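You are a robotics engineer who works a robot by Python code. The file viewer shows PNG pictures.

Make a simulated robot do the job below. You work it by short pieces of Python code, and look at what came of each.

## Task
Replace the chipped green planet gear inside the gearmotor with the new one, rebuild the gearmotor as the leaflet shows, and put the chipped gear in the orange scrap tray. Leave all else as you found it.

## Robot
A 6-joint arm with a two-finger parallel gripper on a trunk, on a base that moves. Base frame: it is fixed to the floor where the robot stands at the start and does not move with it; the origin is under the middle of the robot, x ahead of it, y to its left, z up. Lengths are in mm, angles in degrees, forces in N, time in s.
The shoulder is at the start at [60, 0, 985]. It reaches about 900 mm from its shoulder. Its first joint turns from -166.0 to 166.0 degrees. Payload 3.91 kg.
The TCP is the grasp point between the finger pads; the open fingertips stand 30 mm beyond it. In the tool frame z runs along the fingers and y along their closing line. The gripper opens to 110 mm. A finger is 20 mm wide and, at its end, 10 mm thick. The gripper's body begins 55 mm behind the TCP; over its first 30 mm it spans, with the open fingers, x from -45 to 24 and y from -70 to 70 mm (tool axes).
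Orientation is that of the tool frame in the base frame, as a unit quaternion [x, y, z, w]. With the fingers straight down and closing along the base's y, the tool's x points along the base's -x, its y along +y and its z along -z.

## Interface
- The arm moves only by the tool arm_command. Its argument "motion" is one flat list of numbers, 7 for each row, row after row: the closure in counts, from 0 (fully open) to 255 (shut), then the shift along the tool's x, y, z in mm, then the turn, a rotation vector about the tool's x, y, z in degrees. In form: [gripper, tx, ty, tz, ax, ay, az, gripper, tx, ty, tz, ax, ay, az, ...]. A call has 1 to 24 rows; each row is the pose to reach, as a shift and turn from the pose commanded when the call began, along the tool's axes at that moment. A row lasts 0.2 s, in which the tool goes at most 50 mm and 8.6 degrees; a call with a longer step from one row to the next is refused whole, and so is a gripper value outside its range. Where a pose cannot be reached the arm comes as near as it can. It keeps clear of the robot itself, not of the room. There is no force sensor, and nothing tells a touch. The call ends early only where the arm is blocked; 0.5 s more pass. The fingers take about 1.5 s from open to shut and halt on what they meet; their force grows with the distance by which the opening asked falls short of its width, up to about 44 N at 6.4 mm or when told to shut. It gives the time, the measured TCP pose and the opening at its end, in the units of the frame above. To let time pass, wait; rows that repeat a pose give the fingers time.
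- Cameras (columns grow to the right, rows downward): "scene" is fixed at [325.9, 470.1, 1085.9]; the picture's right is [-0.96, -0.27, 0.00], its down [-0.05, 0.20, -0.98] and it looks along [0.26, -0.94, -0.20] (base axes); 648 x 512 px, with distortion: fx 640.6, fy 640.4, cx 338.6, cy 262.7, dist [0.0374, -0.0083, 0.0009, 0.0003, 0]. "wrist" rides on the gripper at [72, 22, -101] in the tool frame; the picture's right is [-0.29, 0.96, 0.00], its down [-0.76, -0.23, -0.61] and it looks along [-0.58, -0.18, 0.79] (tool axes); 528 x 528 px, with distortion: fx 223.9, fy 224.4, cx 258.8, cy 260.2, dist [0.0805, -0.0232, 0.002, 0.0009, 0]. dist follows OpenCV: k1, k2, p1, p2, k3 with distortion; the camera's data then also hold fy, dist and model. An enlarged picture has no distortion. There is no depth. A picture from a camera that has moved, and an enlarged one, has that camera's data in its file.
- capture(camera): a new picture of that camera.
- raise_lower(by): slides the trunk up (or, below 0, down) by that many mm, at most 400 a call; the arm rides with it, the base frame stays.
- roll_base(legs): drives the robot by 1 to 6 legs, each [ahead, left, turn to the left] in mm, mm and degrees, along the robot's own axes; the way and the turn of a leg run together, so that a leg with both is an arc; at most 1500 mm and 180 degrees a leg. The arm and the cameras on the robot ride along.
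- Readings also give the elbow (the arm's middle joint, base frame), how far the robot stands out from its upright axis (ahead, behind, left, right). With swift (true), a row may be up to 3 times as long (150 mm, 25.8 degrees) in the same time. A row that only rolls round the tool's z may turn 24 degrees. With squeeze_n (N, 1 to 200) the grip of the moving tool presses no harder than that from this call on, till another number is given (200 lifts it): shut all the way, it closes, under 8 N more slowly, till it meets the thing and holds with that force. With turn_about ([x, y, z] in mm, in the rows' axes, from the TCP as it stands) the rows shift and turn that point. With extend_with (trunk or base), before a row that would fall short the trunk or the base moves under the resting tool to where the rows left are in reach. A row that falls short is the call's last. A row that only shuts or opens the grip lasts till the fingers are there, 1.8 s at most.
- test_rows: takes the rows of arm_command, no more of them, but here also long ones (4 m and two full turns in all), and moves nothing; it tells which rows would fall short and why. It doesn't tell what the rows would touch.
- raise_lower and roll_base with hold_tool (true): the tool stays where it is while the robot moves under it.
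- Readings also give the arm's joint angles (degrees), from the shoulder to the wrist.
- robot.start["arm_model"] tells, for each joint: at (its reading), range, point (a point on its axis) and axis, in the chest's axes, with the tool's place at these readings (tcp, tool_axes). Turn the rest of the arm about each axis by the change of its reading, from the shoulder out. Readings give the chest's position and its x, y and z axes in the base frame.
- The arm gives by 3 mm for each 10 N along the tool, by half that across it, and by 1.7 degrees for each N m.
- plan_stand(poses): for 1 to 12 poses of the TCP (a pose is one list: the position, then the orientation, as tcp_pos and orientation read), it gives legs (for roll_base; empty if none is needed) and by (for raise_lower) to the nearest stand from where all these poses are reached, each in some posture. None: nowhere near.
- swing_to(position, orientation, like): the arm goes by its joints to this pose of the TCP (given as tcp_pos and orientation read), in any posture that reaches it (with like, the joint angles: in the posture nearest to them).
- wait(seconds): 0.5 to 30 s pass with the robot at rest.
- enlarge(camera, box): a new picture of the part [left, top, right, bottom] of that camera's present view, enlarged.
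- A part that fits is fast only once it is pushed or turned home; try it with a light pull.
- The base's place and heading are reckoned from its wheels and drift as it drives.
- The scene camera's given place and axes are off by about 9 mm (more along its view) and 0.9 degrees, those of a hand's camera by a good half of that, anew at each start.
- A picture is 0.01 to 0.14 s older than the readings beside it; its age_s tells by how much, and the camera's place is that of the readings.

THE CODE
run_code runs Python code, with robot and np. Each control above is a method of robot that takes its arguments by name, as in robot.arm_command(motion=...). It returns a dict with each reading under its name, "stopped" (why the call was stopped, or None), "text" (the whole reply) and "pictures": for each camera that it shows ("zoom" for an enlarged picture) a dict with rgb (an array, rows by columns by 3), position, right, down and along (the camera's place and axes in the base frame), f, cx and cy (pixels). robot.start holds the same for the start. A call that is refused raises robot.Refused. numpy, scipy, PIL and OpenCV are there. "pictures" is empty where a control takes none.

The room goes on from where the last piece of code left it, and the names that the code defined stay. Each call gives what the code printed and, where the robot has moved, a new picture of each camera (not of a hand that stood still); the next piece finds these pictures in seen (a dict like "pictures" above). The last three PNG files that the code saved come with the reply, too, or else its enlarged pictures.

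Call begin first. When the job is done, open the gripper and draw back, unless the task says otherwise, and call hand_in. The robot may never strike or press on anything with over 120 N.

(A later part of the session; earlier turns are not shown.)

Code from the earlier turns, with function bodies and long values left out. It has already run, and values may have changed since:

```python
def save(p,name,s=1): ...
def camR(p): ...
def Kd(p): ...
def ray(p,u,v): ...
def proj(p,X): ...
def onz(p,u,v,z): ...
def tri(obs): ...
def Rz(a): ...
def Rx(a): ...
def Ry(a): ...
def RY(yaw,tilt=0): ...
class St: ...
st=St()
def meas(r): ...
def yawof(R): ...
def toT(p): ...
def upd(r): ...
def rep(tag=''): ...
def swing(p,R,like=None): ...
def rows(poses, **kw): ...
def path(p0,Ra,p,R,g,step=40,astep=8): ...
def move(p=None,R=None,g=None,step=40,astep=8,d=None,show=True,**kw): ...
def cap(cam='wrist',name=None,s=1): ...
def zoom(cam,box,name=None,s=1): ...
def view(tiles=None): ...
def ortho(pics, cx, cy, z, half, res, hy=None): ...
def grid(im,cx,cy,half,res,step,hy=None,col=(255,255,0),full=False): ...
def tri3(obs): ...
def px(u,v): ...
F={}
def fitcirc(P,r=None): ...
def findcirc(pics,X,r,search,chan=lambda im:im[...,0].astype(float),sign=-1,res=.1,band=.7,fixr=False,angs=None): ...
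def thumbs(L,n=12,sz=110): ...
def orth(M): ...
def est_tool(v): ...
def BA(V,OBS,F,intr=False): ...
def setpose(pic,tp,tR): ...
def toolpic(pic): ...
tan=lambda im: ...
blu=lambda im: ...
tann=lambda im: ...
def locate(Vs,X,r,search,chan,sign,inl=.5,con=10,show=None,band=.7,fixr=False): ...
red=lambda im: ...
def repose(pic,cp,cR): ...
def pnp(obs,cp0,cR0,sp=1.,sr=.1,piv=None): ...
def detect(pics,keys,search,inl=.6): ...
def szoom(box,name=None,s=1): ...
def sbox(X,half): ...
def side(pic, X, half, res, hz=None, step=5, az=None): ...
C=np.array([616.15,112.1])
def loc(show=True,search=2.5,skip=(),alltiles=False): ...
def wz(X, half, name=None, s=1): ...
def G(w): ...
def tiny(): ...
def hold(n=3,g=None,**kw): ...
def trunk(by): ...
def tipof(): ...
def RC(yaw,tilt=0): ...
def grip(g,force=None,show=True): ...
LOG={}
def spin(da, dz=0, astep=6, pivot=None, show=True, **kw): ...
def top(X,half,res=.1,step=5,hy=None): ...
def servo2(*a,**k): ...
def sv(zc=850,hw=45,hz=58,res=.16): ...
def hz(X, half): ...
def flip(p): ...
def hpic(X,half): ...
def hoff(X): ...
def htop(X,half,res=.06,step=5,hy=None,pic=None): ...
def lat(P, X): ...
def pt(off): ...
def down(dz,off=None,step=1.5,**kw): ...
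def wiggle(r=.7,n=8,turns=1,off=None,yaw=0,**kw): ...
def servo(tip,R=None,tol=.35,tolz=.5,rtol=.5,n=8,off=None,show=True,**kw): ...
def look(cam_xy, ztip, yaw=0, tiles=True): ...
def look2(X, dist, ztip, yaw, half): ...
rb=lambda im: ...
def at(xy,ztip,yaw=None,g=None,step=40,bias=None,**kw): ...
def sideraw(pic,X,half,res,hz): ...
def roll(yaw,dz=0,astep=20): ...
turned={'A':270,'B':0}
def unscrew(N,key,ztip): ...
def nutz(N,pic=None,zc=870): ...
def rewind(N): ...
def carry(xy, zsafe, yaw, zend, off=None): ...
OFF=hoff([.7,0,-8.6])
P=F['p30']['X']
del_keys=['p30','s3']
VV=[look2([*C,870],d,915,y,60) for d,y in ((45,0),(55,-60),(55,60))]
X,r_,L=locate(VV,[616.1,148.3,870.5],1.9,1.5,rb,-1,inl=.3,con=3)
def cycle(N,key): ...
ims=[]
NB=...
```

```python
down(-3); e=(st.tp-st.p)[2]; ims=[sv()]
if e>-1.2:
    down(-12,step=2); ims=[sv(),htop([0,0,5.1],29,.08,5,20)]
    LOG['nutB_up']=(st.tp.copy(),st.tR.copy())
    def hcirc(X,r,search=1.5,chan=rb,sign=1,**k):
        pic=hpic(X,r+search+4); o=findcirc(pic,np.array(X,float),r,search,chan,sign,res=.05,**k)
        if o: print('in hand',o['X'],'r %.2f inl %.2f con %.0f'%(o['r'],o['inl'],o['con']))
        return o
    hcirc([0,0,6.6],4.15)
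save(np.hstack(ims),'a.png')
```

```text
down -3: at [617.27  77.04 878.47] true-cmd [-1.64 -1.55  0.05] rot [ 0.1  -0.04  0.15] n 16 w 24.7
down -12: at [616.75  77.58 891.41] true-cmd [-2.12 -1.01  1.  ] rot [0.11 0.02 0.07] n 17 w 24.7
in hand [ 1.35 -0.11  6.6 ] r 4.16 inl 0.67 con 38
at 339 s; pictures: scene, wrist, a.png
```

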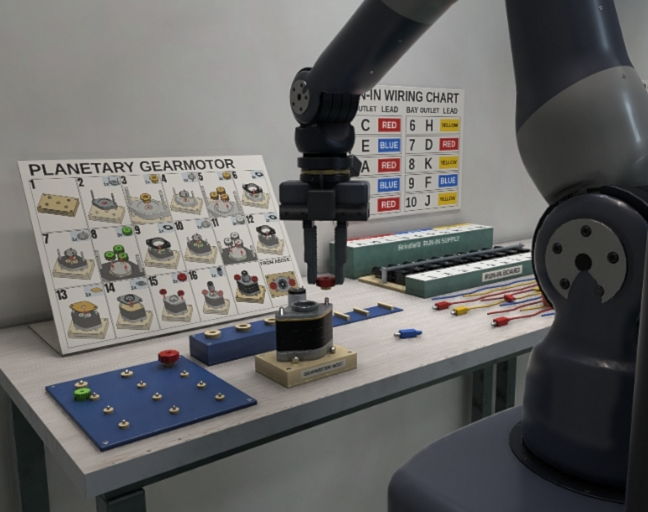

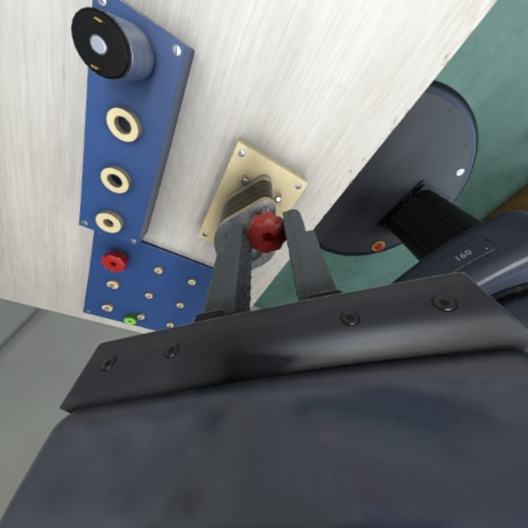

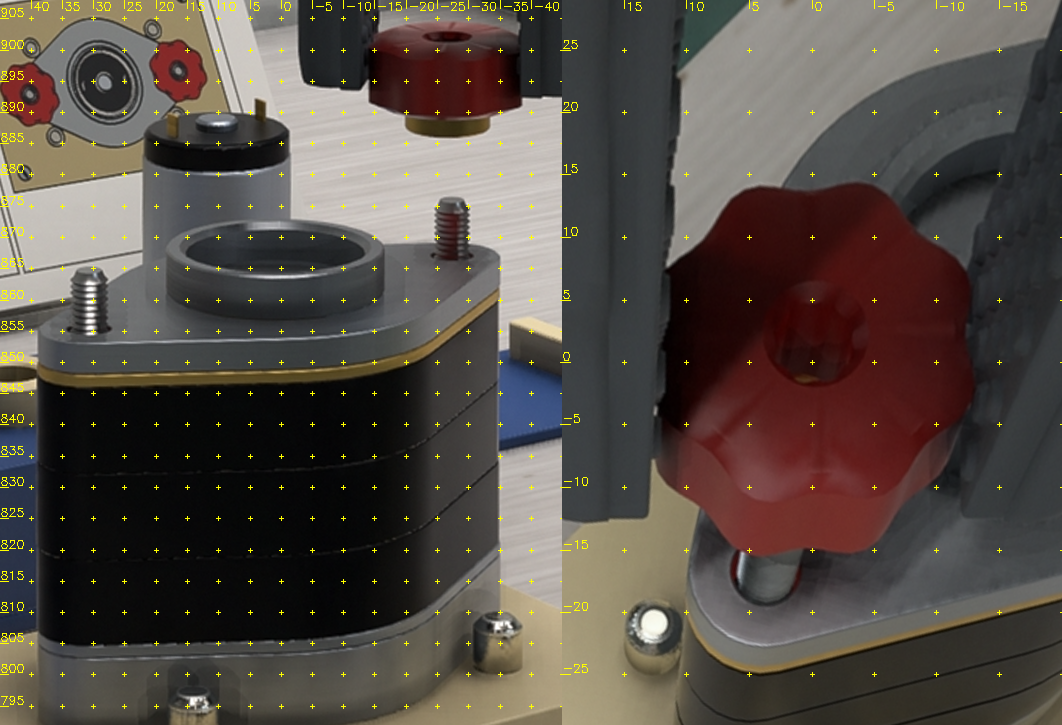

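```python
OFF=hoff([1.2,-.1,-8.45]); P=F['p31']['X']
carry(P,905,0,P[2]+8.6+12,OFF)
servo(P+[0,0,6],0,off=OFF,tol=.4,tolz=.8)
X=P+[0,0,8]; ims=[side(szoom(sbox(X,20)),X,20,.09,18,2)]
q=down(4.5,OFF); q=down(max(q[2]-P[2]+.5,.8),OFF)
ims.append(side(szoom(sbox(X,20)),X,20,.09,18,2))
if q[2]<P[2]+.4:
    grip(G(36)); loc(); LOG['nutB_park']=(st.tp.copy(),st.tR.copy()); move(d=[0,0,20],step=10,show=False); F.pop('p31')
    ims.append(side(szoom(sbox(X,20)),X,20,.09,18,2))
save(np.hstack(ims),'a.png')
```

```text
servo ok it 3 at [729.31 307.3  795.63] err [-0.07  0.19  0.76] rot [-0.07 -0.09  0.11] n 12 sd [0.01 0.01 0.03] true-cmd [-1.35  0.22 -0.6 ] w 24.7
down 4.5: at [729.3  306.59 790.96] true-cmd [-1.36 -0.49 -0.77] rot [-0.07 -0.09  0.11] n 12 w 24.7
down 2.5870892765937015: at [729.51 306.59 788.71] true-cmd [-1.16 -0.49 -0.43] rot [-0.06 -0.11  0.11] n 12 w 24.7
grip 35.8
loc tip [728.52 306.71 796.1 ] yaw 0.11 | true-cmd [-0.89 -0.45 -1.49] rot [-0.12 -0.03  0.11] n 12 maxerr 0.06 sd [0.01 0.01 0.02] w 35.8
at 349 s; pictures: scene, wrist, a.png
```

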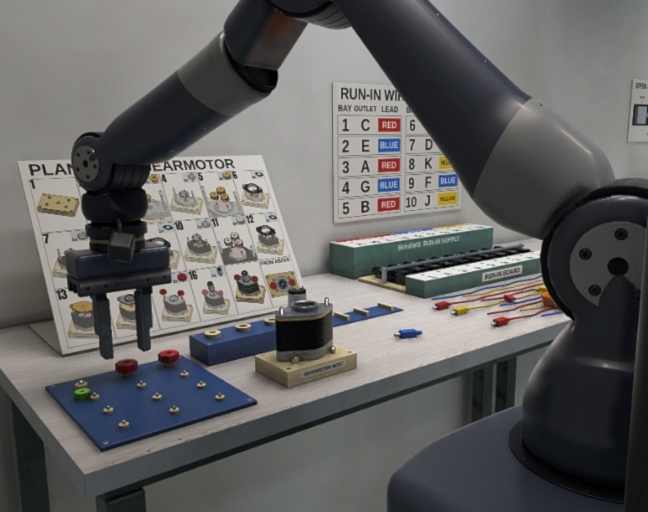

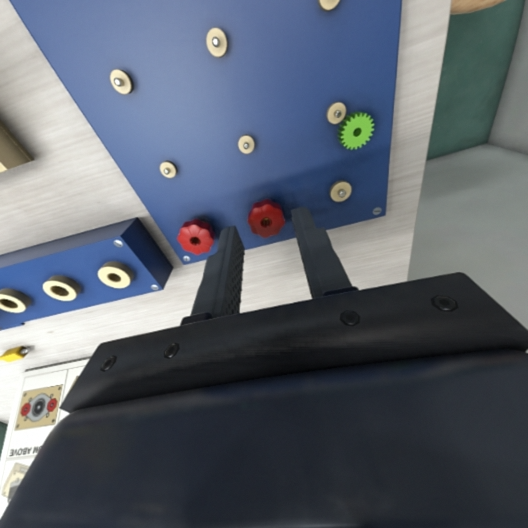

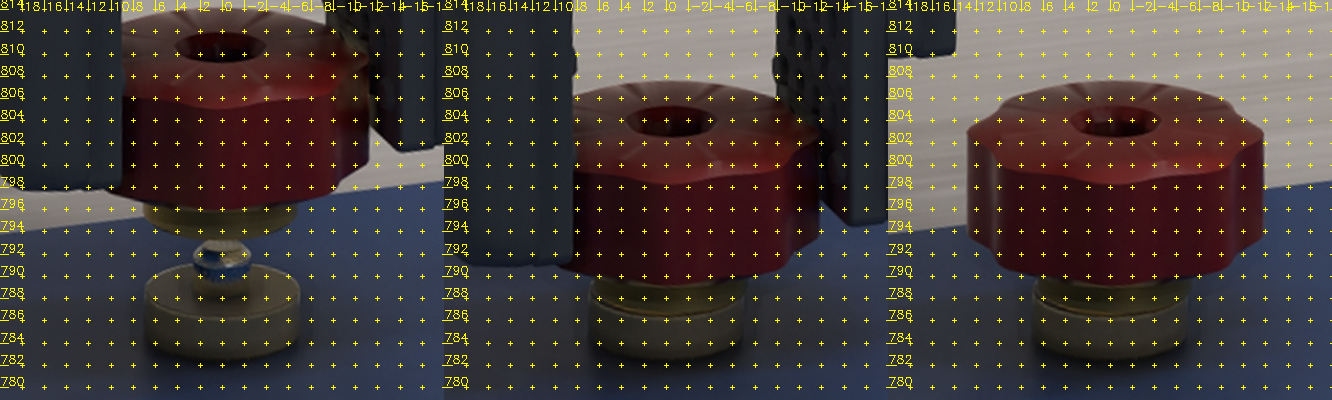

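```python
move(d=[0,0,100],show=False)
W1=look([640,-30],900,0); print(len(st.ob),st.sd)
W2=look([700,-150],880,60); print(len(st.ob),st.sd)
save(grid(ortho(W1['T'],690,-70,780,140,.3,170),690,-70,140,.3,20,170),'a.png')
save(np.vstack([grid(ortho(w['T'],768,-90,788,30,.15,105),768,-90,30,.15,10,105) for w in (W1,W2)]),'b.png')
```

```text
5 [0.13 0.08 0.17 0.04 0.05 0.02]
2 [0.17 0.31 0.36 0.06 0.06 0.05]
at 355 s; pictures: scene, wrist, a.png, b.png
```

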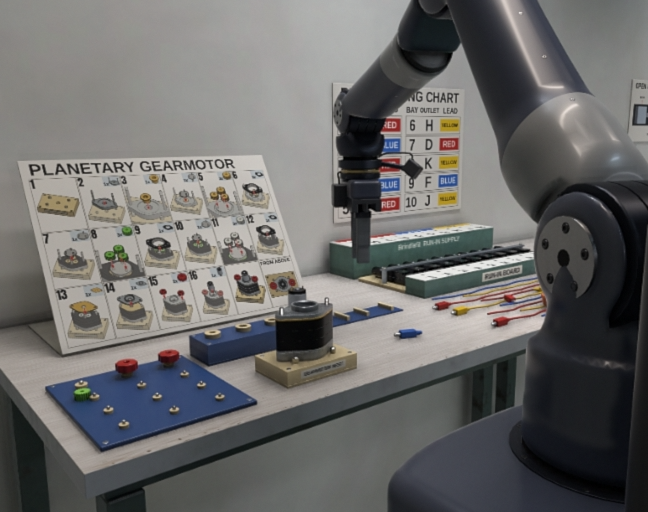

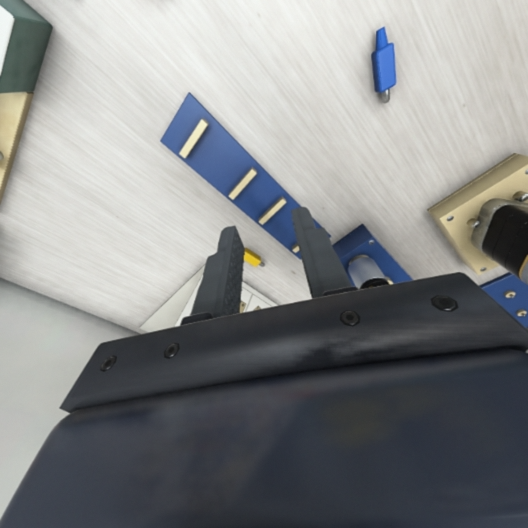

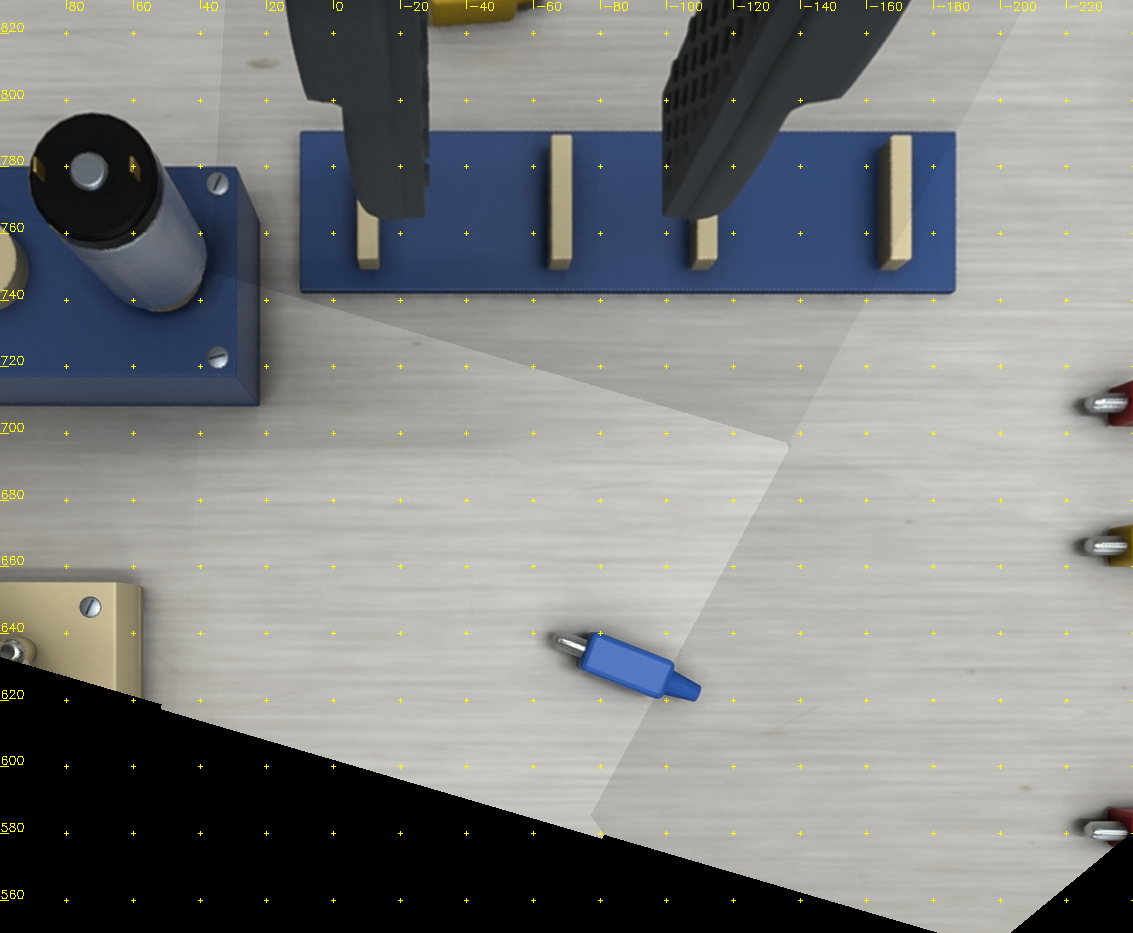

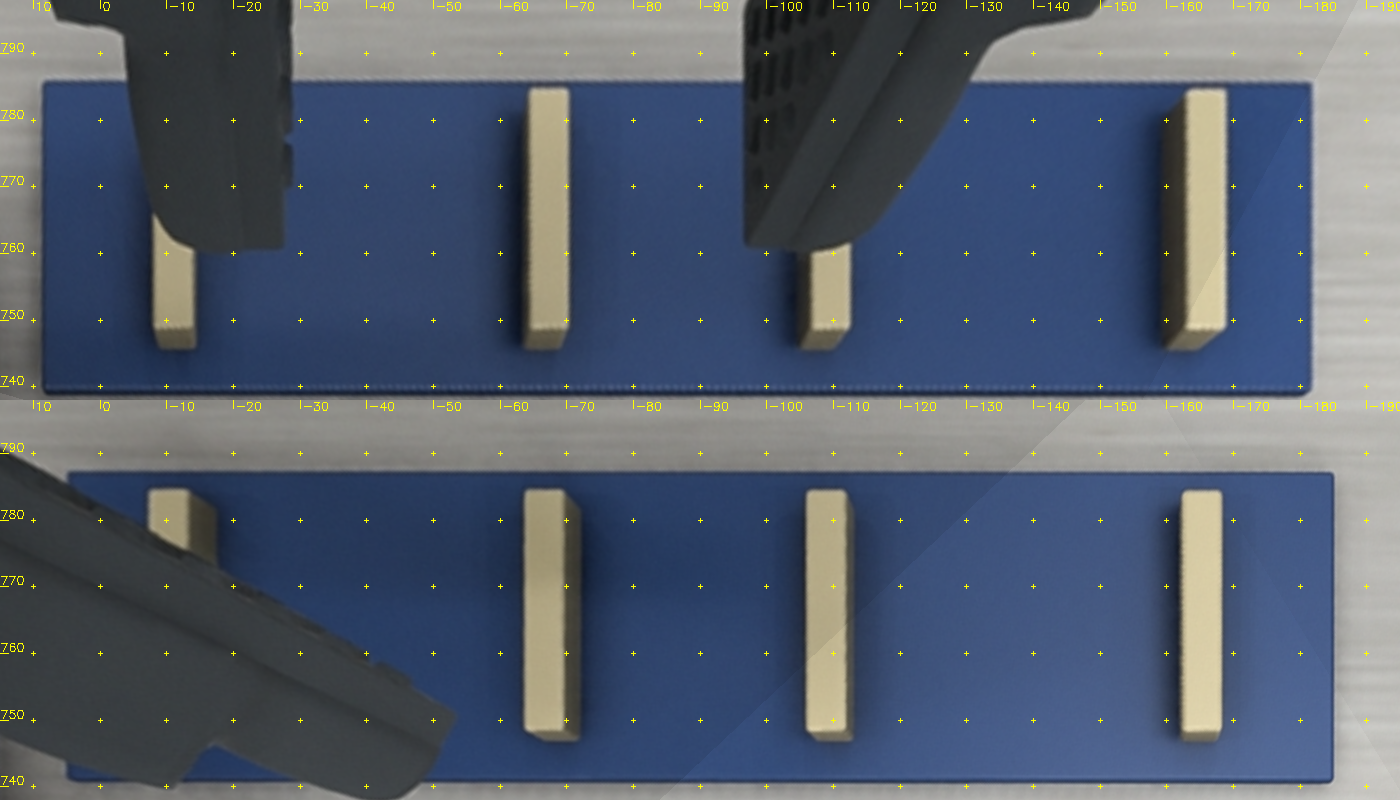

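```python
move(d=[0,0,40],show=False)
VV=[look2([*C,865],d,910,y,60) for d,y in ((45,90),(50,20))]
X,r_,L=locate(VV,[616.5,112.5,861],6.45,1.5,rb,1,inl=.3,con=3); CC=X
save(np.vstack([grid(ortho(v['T'],*C,861,28,.1,50),*C,28,.1,5,50) for v in VV]),'a.png')
at(CC,885,90,G(46)); servo([CC[0],CC[1],875],90,tol=.6,tolz=1)
```

```text
[616.16 113.19 861.26] r 6.46 [0.01, 0.01]
servo ok it 3 at [616.5  113.01 874.48] err [ 0.34 -0.18 -0.52] rot [ 0.07  0.13 -0.17] n 10 sd [0.06 0.04 0.07] true-cmd [-1.21 -1.06  0.18] w 45.5
at 364 s; pictures: scene, wrist, a.png
```

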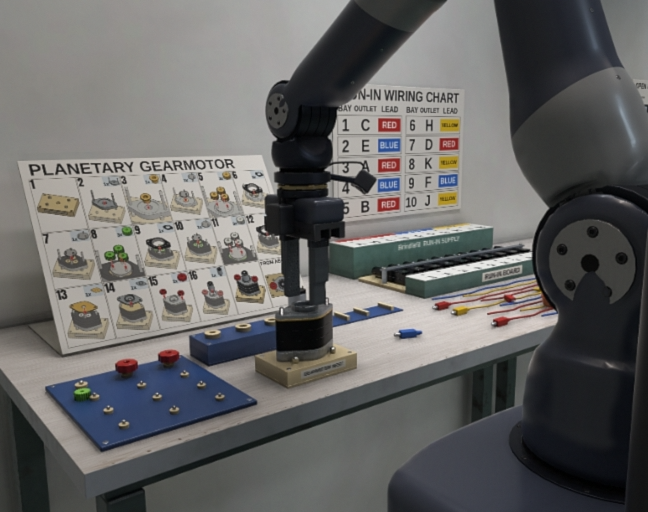

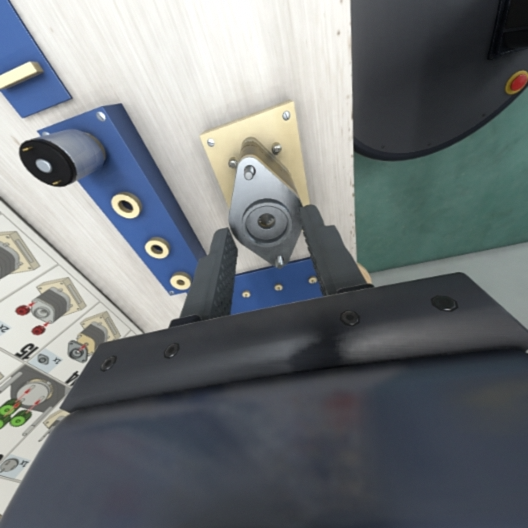

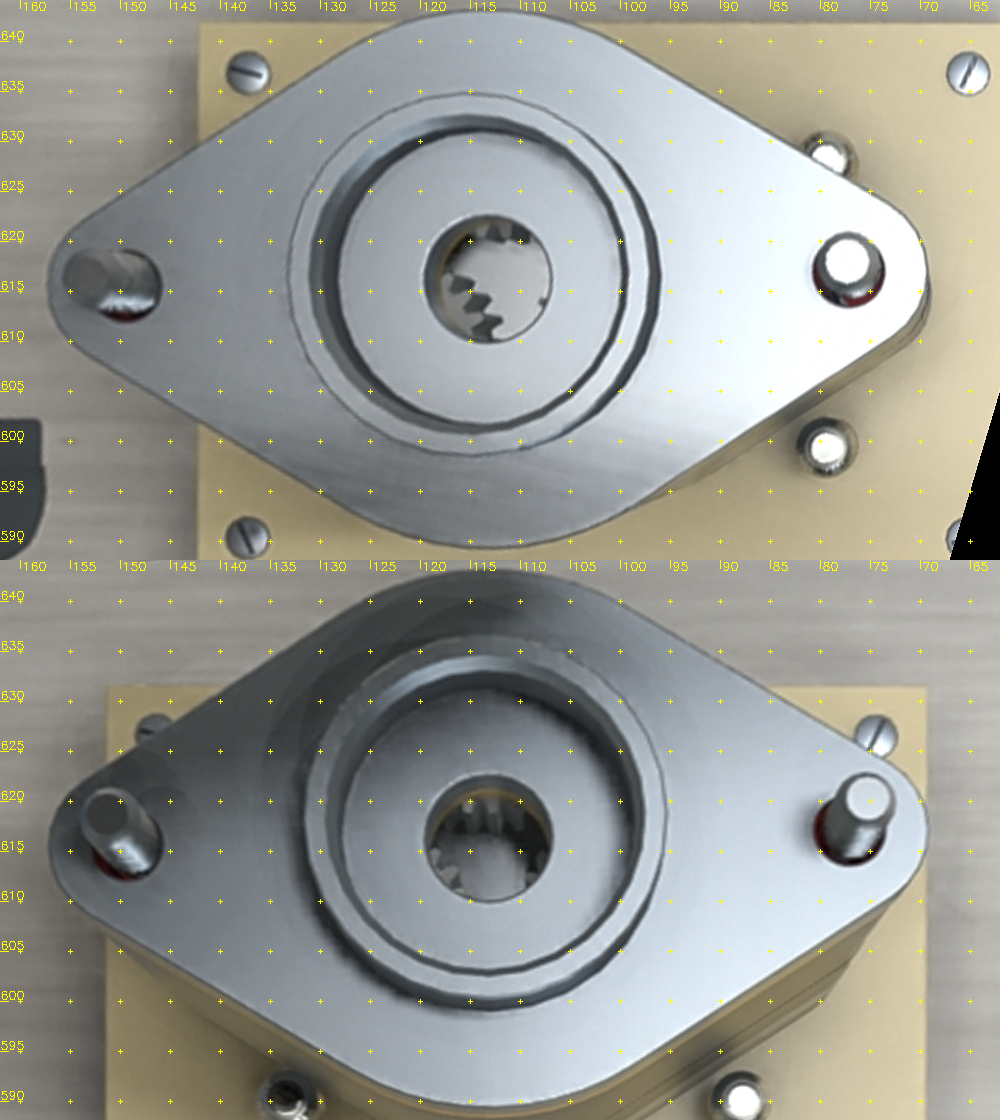

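```python
move(d=[0,0,-11],step=4,show=False); servo([CC[0],CC[1],863.2],91.2,tol=.3,tolz=.5)
grip(255,30); loc(); LOG['cover_pick']=(st.tp.copy(),st.tR.copy())
down(-3,step=1); ims=[sv(850,45,35,.14)]
down(-4,step=1); ims.append(sv(850,45,35,.14))
save(np.hstack(ims),'a.png')
```

```text
servo ok it 5 at [616.1  113.21 863.29] err [-0.06  0.02  0.09] rot [0.04 0.11 0.32] n 10 sd [0.05 0.04 0.07] true-cmd [-1.54 -0.66 -0.34] w 45.5
grip 33.8
loc tip [616.27 112.62 863.59] yaw 91.52 | true-cmd [-1.31 -1.21 -0.04] rot [0.02 0.33 0.17] n 8 maxerr 0.10 sd [0.05 0.04 0.08] w 33.8
down -3: at [615.83 113.12 866.62] true-cmd [-1.75 -0.69 -0.01] rot [-0.02  0.35  0.15] n 7 w 33.8
down -4: at [615.82 113.14 870.02] true-cmd [-1.76 -0.69 -0.62] rot [0.01 0.33 0.18] n 8 w 33.8
at 370 s; pictures: scene, wrist, a.png
```

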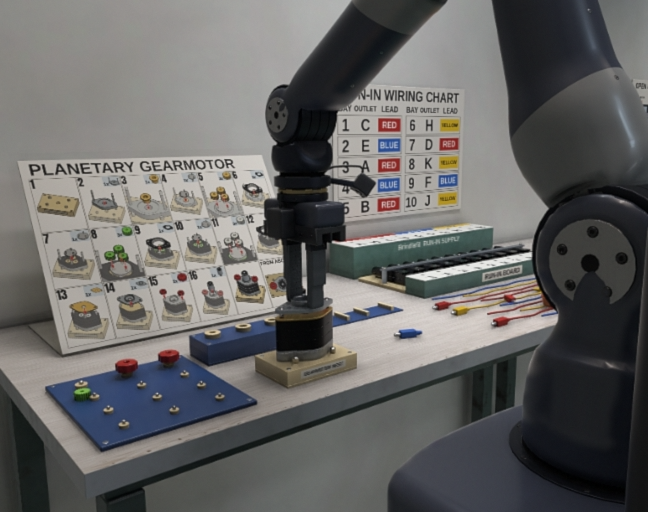

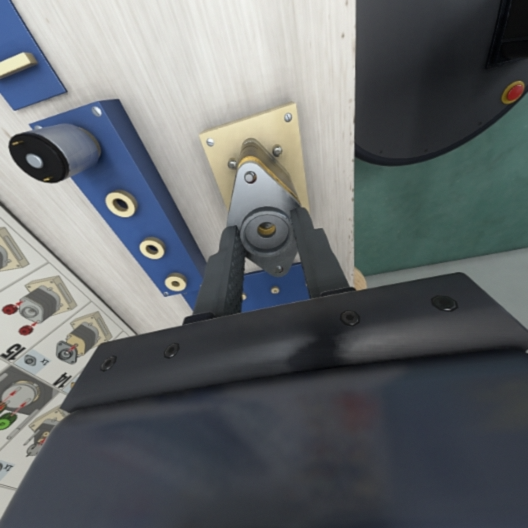

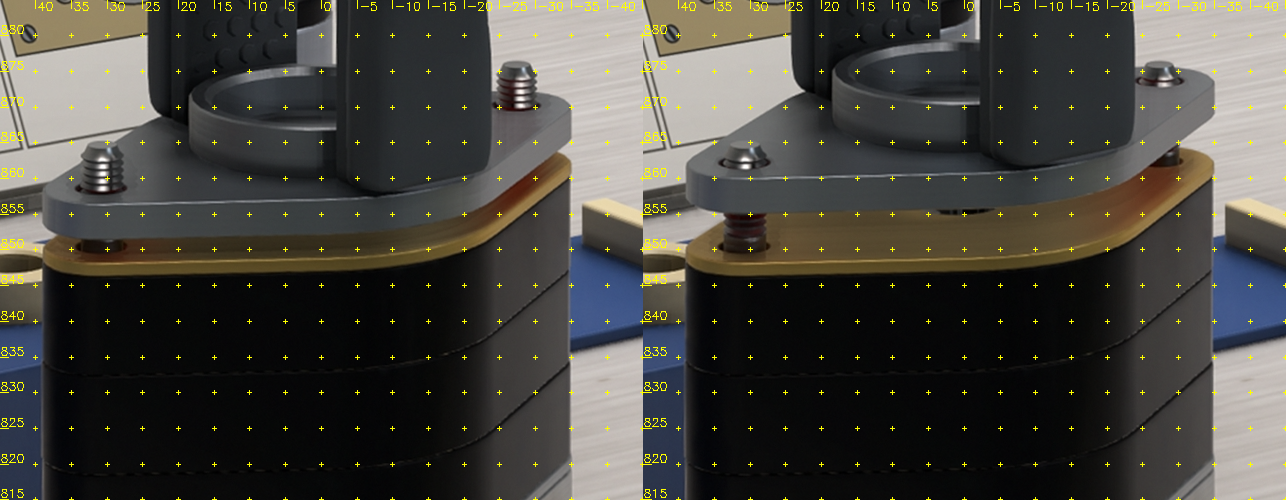

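```python
down(-12,step=2)
o=hcirc([0,0,-2.3],6.45); o=hcirc([-36,0,-2.3],3.55); o=hcirc([36,0,-2.3],3.55)
ST2=np.array([766.5,-137.3,788.5]); ST1=np.array([766.5,-39,788.5])
OFF=hoff([0,0,-7.2])
carry(ST2,905,90,ST2[2]+7.2+12)
servo(ST2+[0,0,4],90,off=OFF,tol=.8,tolz=.8)
q=down(3,OFF); q=down(max(q[2]-ST2[2]+.8,.8),OFF)
X=ST2+[0,0,8]; save(side(szoom(sbox(X,45)),X,55,.12,25,5),'a.png')
```

```text
down -12: at [616.44 112.26 883.28] true-cmd [-1.15 -1.57  0.65] rot [0.02 0.31 0.17] n 8 w 33.8
in hand [ 1.02 -0.21 -2.3 ] r 6.51 inl 0.99 con 195
in hand [-35.28  -0.01  -2.3 ] r 3.71 inl 1.00 con 585
in hand [37.42 -0.42 -2.3 ] r 3.57 inl 0.62 con 100
NO LANDMARKS
NO LANDMARKS
servo ok it 1 at [ 766.8  -136.92  792.53] err [0.3  0.38 0.03] rot [-0.09  0.28  0.06] n 0 sd [1. 1. 1.] true-cmd [-0.33  0.12 -0.04] w 33.8
NO LANDMARKS
down 3: at [ 766.35 -136.96  789.34] true-cmd [-0.82  0.07 -0.23] rot [-0.08  0.21  0.07] n 0 w 33.8
NO LANDMARKS
down 1.6361282779503654: at [ 766.38 -137.05  788.48] true-cmd [-0.77  0.01  0.55] rot [-0.12  0.25  0.05] n 0 w 33.8
at 378 s; pictures: scene, wrist, a.png
```

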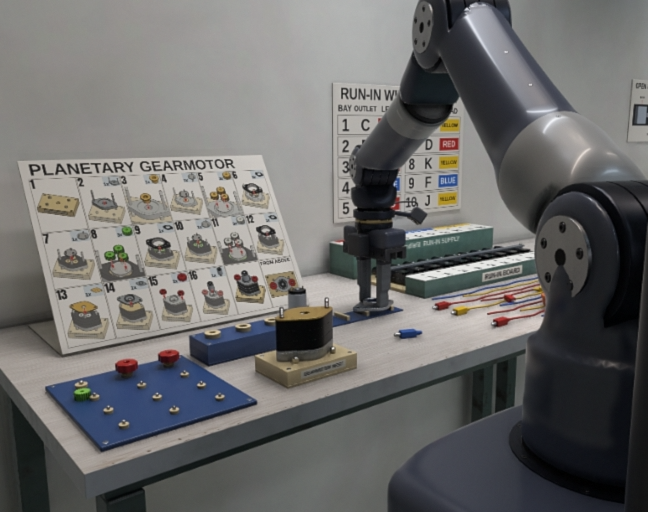

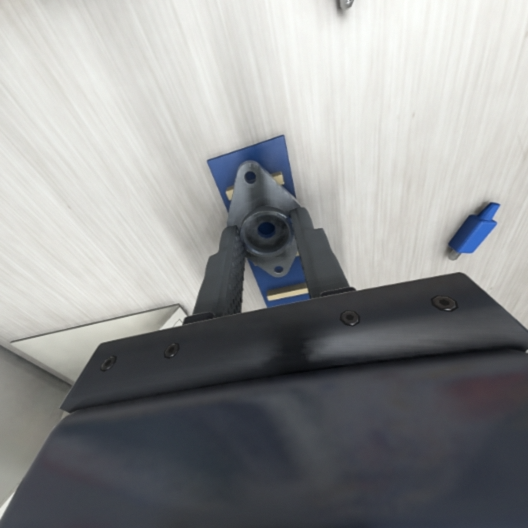

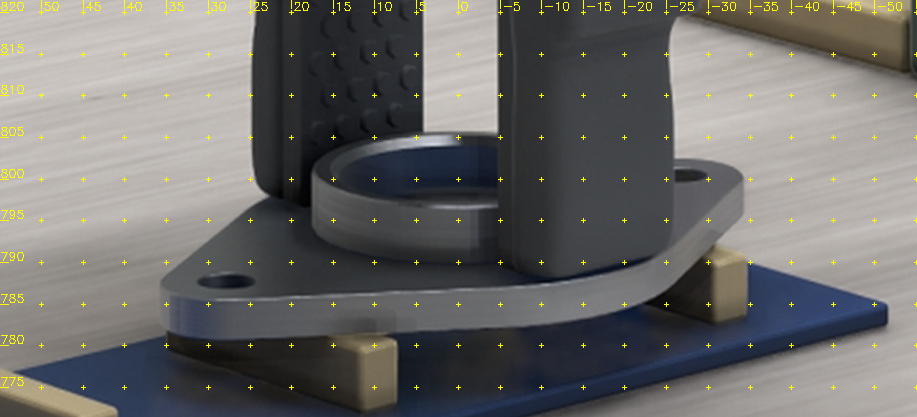

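```python
grip(G(46)); loc(); LOG['cover_park']=(st.tp.copy(),st.tR.copy())
move(d=[0,0,20],step=10,show=False); move(d=[0,0,95],show=False)
VV=[look2([*C,860],d,905,y,60) for d,y in ((45,90),(50,20),(50,-60))]
X,r_,L=locate(VV,[616.5,113,856.3],6.45,1.5,rb,1,inl=.3,con=3); CC=X
save(np.vstack([grid(ortho(v['T'],*C,856.3,30,.1,50),*C,30,.1,5,50) for v in VV[:2]]),'a.png')
X=np.array([*C,852]); save(side(szoom(sbox(X,40)),X,50,.07,22,2,az=0),'b.png')
```

```text
grip 45.9
NO LANDMARKS
loc tip [ 766.58 -136.83  795.62] yaw 90.04 | true-cmd [-0.65  0.2   0.49] rot [-0.09  0.16  0.04] n 0 maxerr 0.00 sd [1. 1. 1.] w 45.9
[616.13 113.36 856.75] r 6.43 [0.04, 0.03, 0.06]
at 389 s; pictures: scene, wrist, a.png, b.png
```

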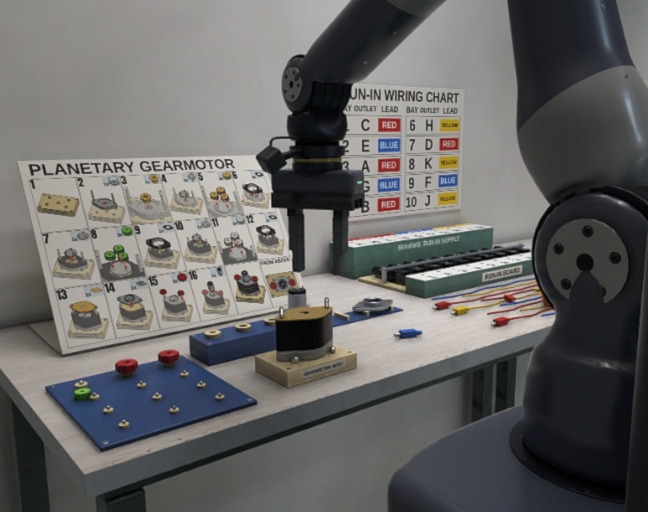

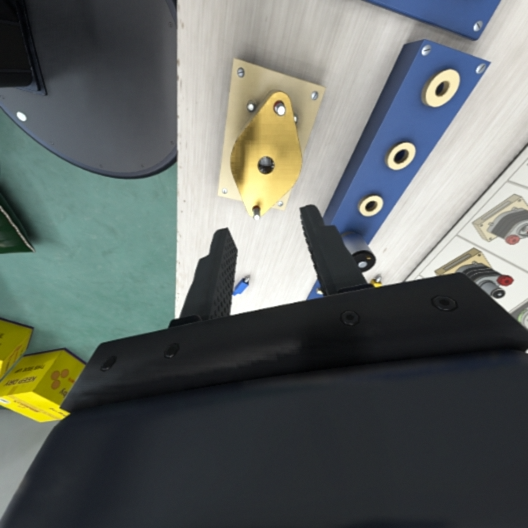

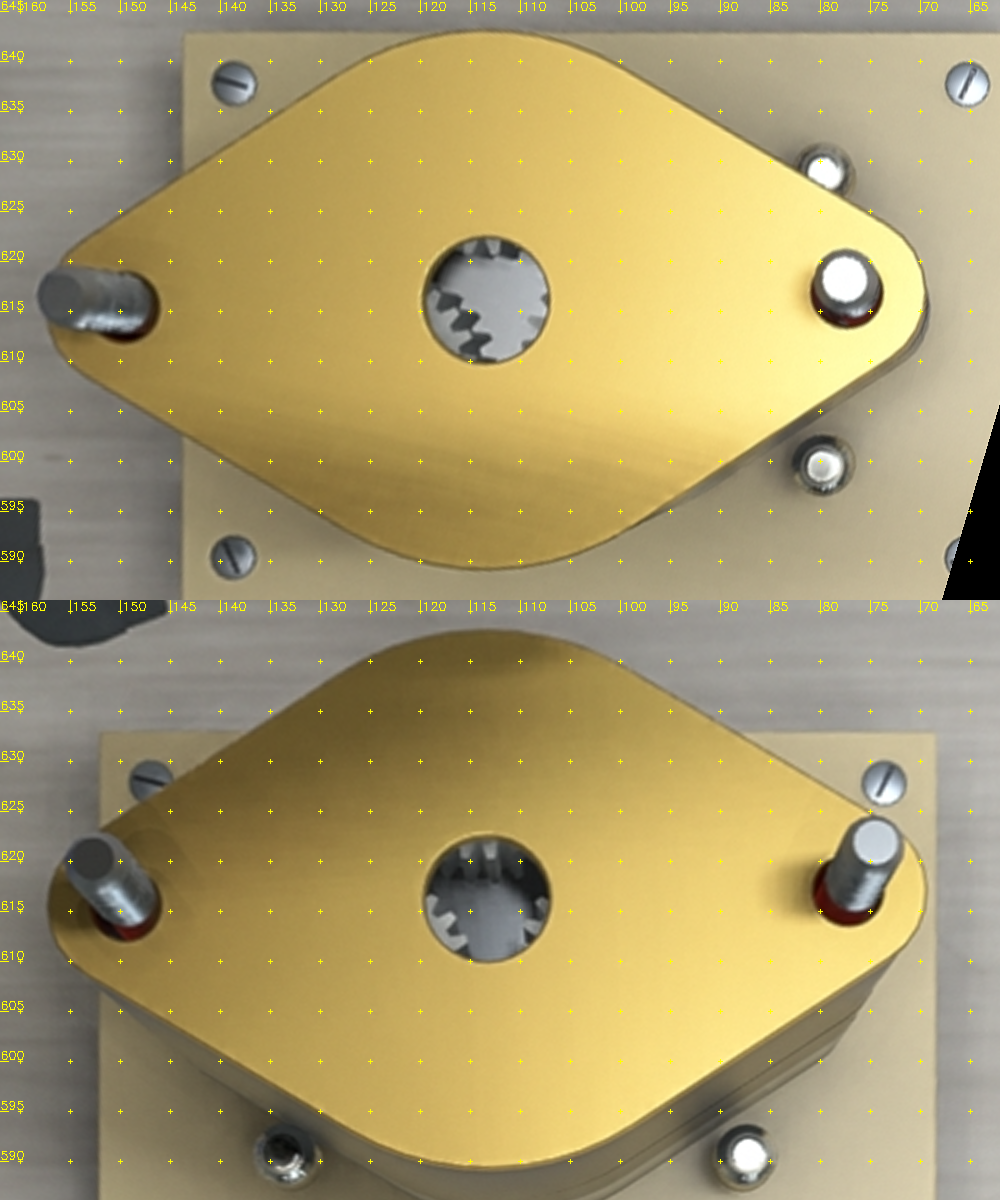

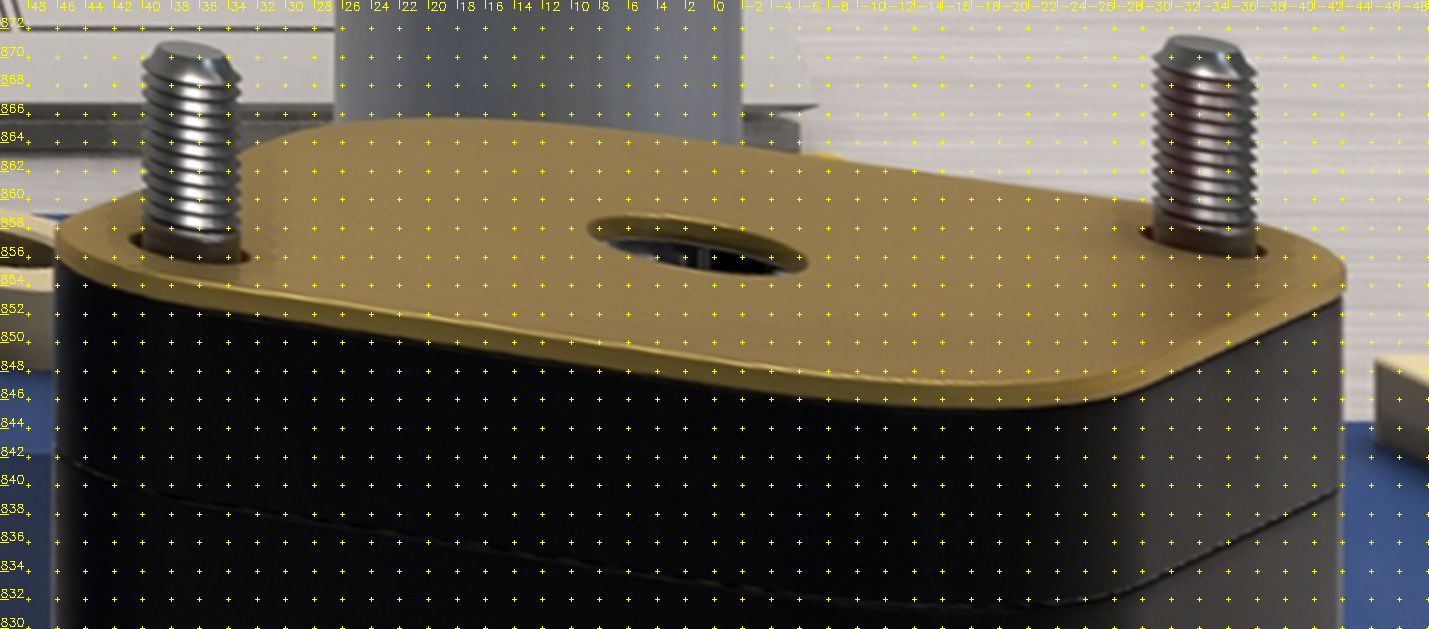

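```python
at(CC,880,91,G(66)); servo([CC[0],CC[1],868],91,tol=.7,tolz=1)
move(d=[0,0,-22],step=5,show=False); servo([CC[0],CC[1]-.2,845.8],91,tol=.3,tolz=.5)
grip(255,30); loc(); LOG['ring3_pick']=(st.tp.copy(),st.tR.copy())
down(-3,step=1); ims=[sv(845,45,35,.14)]
down(-4,step=1); ims.append(sv(845,45,35,.14))
save(np.hstack(ims),'a.png')
```

```text
servo ok it 1 at [615.94 112.8  868.09] err [-0.19 -0.56  0.09] rot [-0.03  0.01 -0.23] n 10 sd [0.06 0.04 0.06] true-cmd [-1.64 -0.97  0.48] w 66.0
servo ok it 6 at [616.18 113.36 845.48] err [ 0.06  0.2  -0.32] rot [-0.01 -0.01 -0.25] n 8 sd [0.05 0.03 0.07] true-cmd [-1.48 -0.13 -0.49] w 66.0
grip 53.1
loc tip [616.41 113.01 846.38] yaw 90.75 | true-cmd [-1.16 -0.45  0.41] rot [-0.07  0.15 -0.25] n 9 maxerr 0.11 sd [0.04 0.03 0.07] w 53.1
down -3: at [615.91 112.99 849.1 ] true-cmd [-1.65 -0.43  0.13] rot [-0.14  0.17 -0.27] n 10 w 53.1
down -4: at [616.27 112.77 852.22] true-cmd [-1.3  -0.65 -0.76] rot [-0.13  0.16 -0.26] n 10 w 53.1
at 401 s; pictures: scene, wrist, a.png
```

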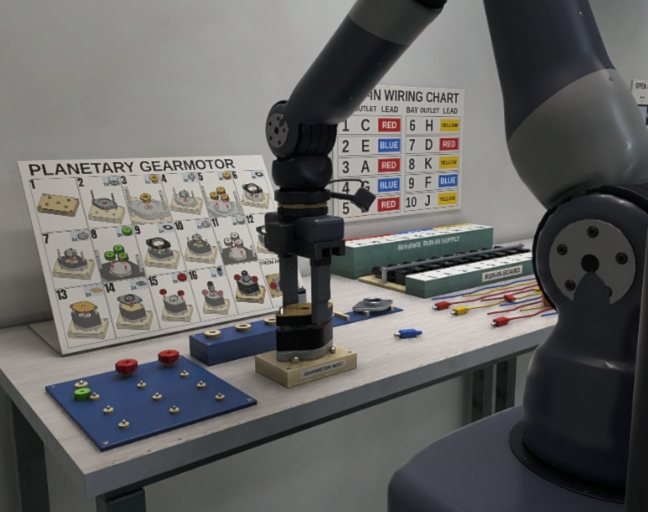

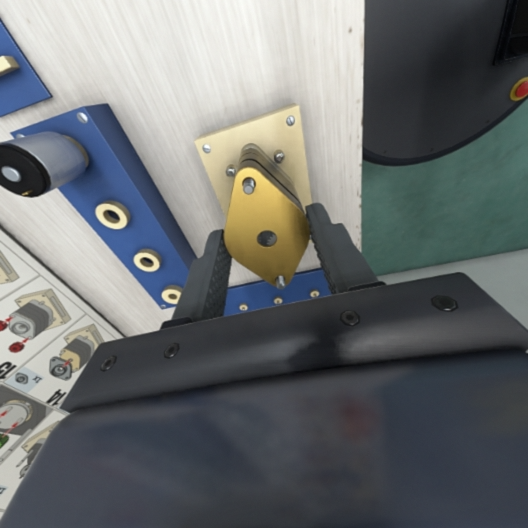

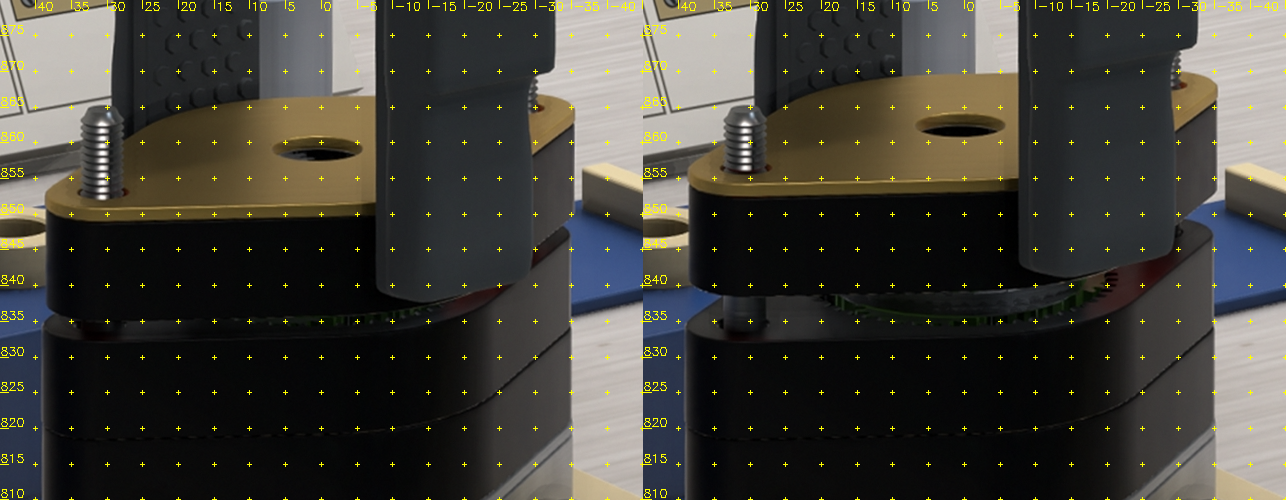

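```python
down(-6,step=1); ims=[sv(850,45,40,.14)]
down(-6,step=1.5); down(-16,step=2); ims.append(sv(850,45,40,.14))
o=hcirc([0,0,10.4],6.45); o=hcirc([-36,0,10.4],3.55); o=hcirc([36,0,10.4],3.55)
save(np.hstack(ims),'a.png')
```

```text
down -6: at [615.69 113.64 858.5 ] true-cmd [-1.9   0.26 -0.47] rot [-0.2   0.13 -0.3 ] n 10 w 53.1
down -6: at [615.78 112.74 864.21] true-cmd [-1.81 -0.68 -0.76] rot [-0.13  0.13 -0.27] n 10 w 53.1
down -16: at [615.82 113.32 881.02] true-cmd [-1.76 -0.11  0.05] rot [-0.13  0.13 -0.25] n 9 w 53.1
in hand [ 0.03 -0.19 10.4 ] r 6.35 inl 0.83 con 416
in hand [-36.14  -0.14  10.4 ] r 3.68 inl 0.90 con 575
in hand [35.    0.06 10.4 ] r 3.16 inl 0.56 con 266
at 406 s; pictures: scene, wrist, a.png
```

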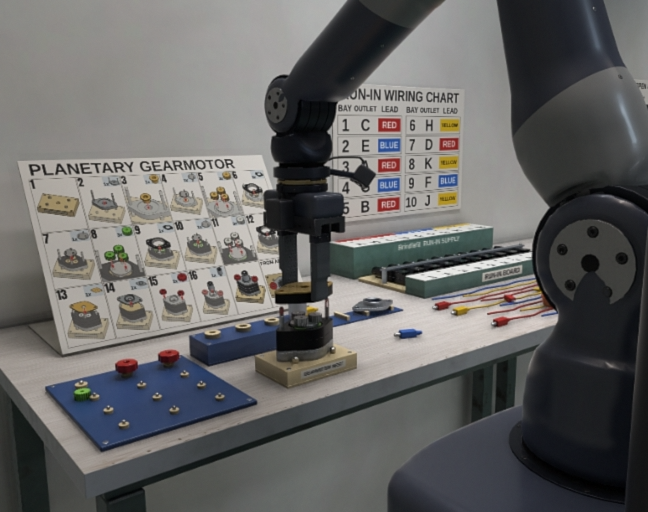

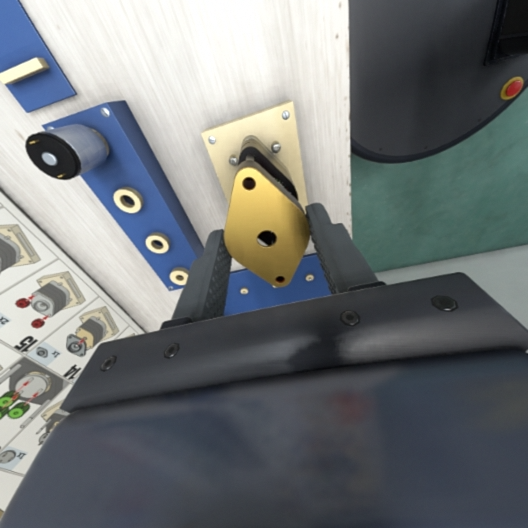

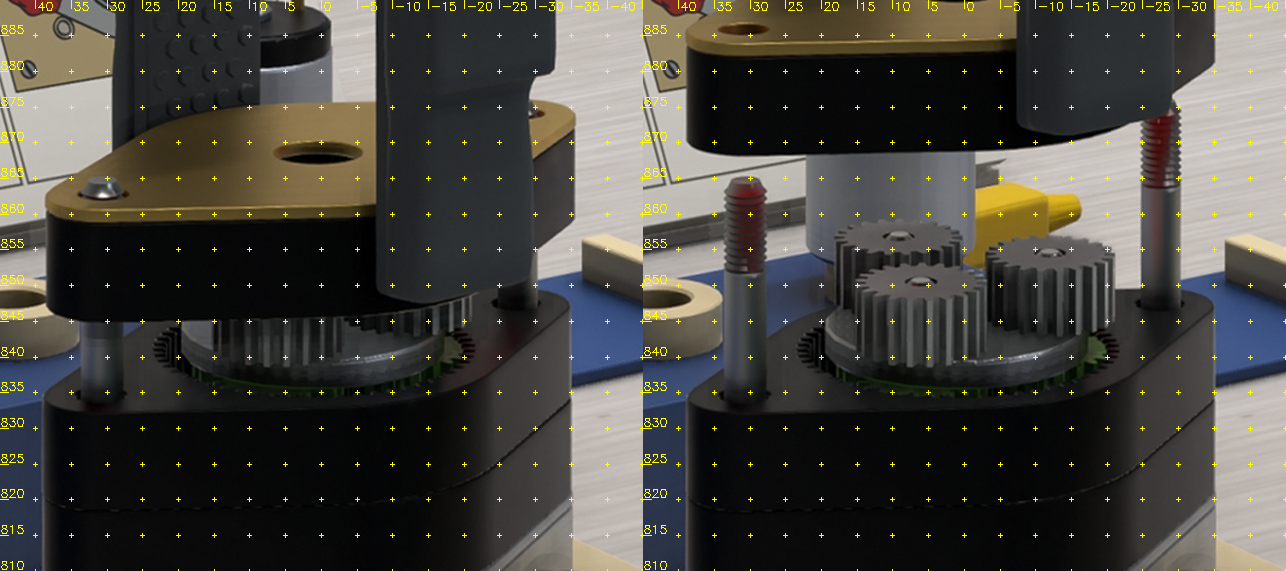

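```python
OFF=hoff([0,0,-4.85])
carry(ST1,900,90,ST1[2]+4.85+12)
servo(ST1+[0,0,4],90,off=OFF,tol=.8,tolz=.8)
q=down(3,OFF); q=down(max(q[2]-ST1[2]+.8,.8),OFF)
X=ST1+[0,0,8]; save(side(szoom(sbox(X,45)),X,55,.12,25,5),'a.png')
```

```text
NO LANDMARKS
NO LANDMARKS
servo ok it 2 at [766.35 -38.97 792.45] err [-0.15  0.03 -0.05] rot [ 0.07 -0.16 -0.17] n 0 sd [1. 1. 1.] true-cmd [-0.98  0.03  0.58] w 53.1
NO LANDMARKS
down 3: at [766.68 -38.69 789.74] true-cmd [-0.64  0.31  0.87] rot [ 0.06 -0.14 -0.19] n 0 w 53.1
NO LANDMARKS
down 2.0419231913997917: at [766.69 -38.71 788.69] true-cmd [-0.7   0.34  1.86] rot [-0.   -0.25 -0.17] n 0 w 53.1
at 412 s; pictures: scene, wrist, a.png
```

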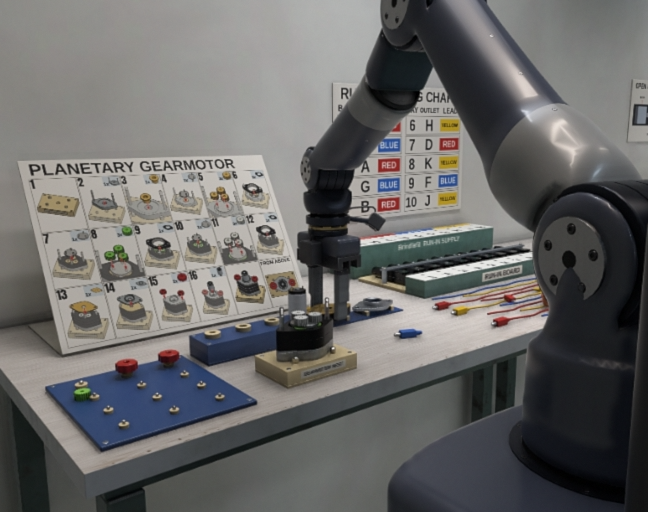

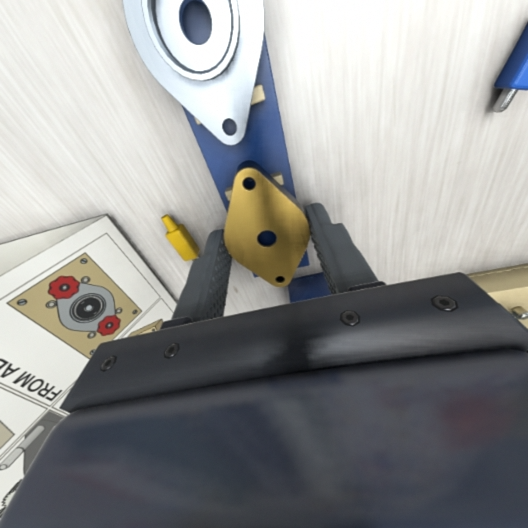

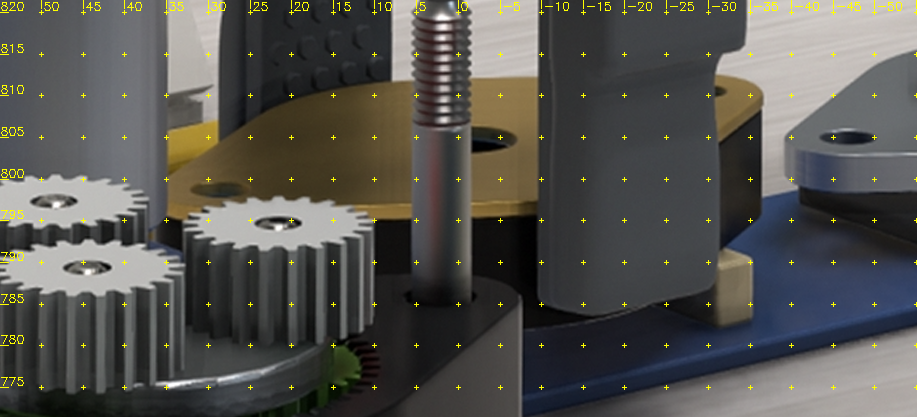

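```python
move(d=[0,0,1.0],show=False); grip(G(66)); loc(); LOG['ring3_park']=(st.tp.copy(),st.tR.copy())
move(d=[0,0,25],step=10,show=False); move(d=[0,0,90],show=False)
VW=[look2([*C,854],d,885,y,34) for d,y in ((15,90),(25,10),(25,-70))]
save(np.hstack([grid(ortho(v['T'],*C,853.5,28,.06),*C,28,.06,5) for v in VW[:2]]),'a.png')
```

```text
grip 66.0
NO LANDMARKS
loc tip [766.72 -38.88 792.51] yaw 89.87 | true-cmd [-0.49  0.17 -0.17] rot [-0.    0.05 -0.13] n 0 maxerr 0.00 sd [1. 1. 1.] w 66.0
at 422 s; pictures: scene, wrist, a.png
```

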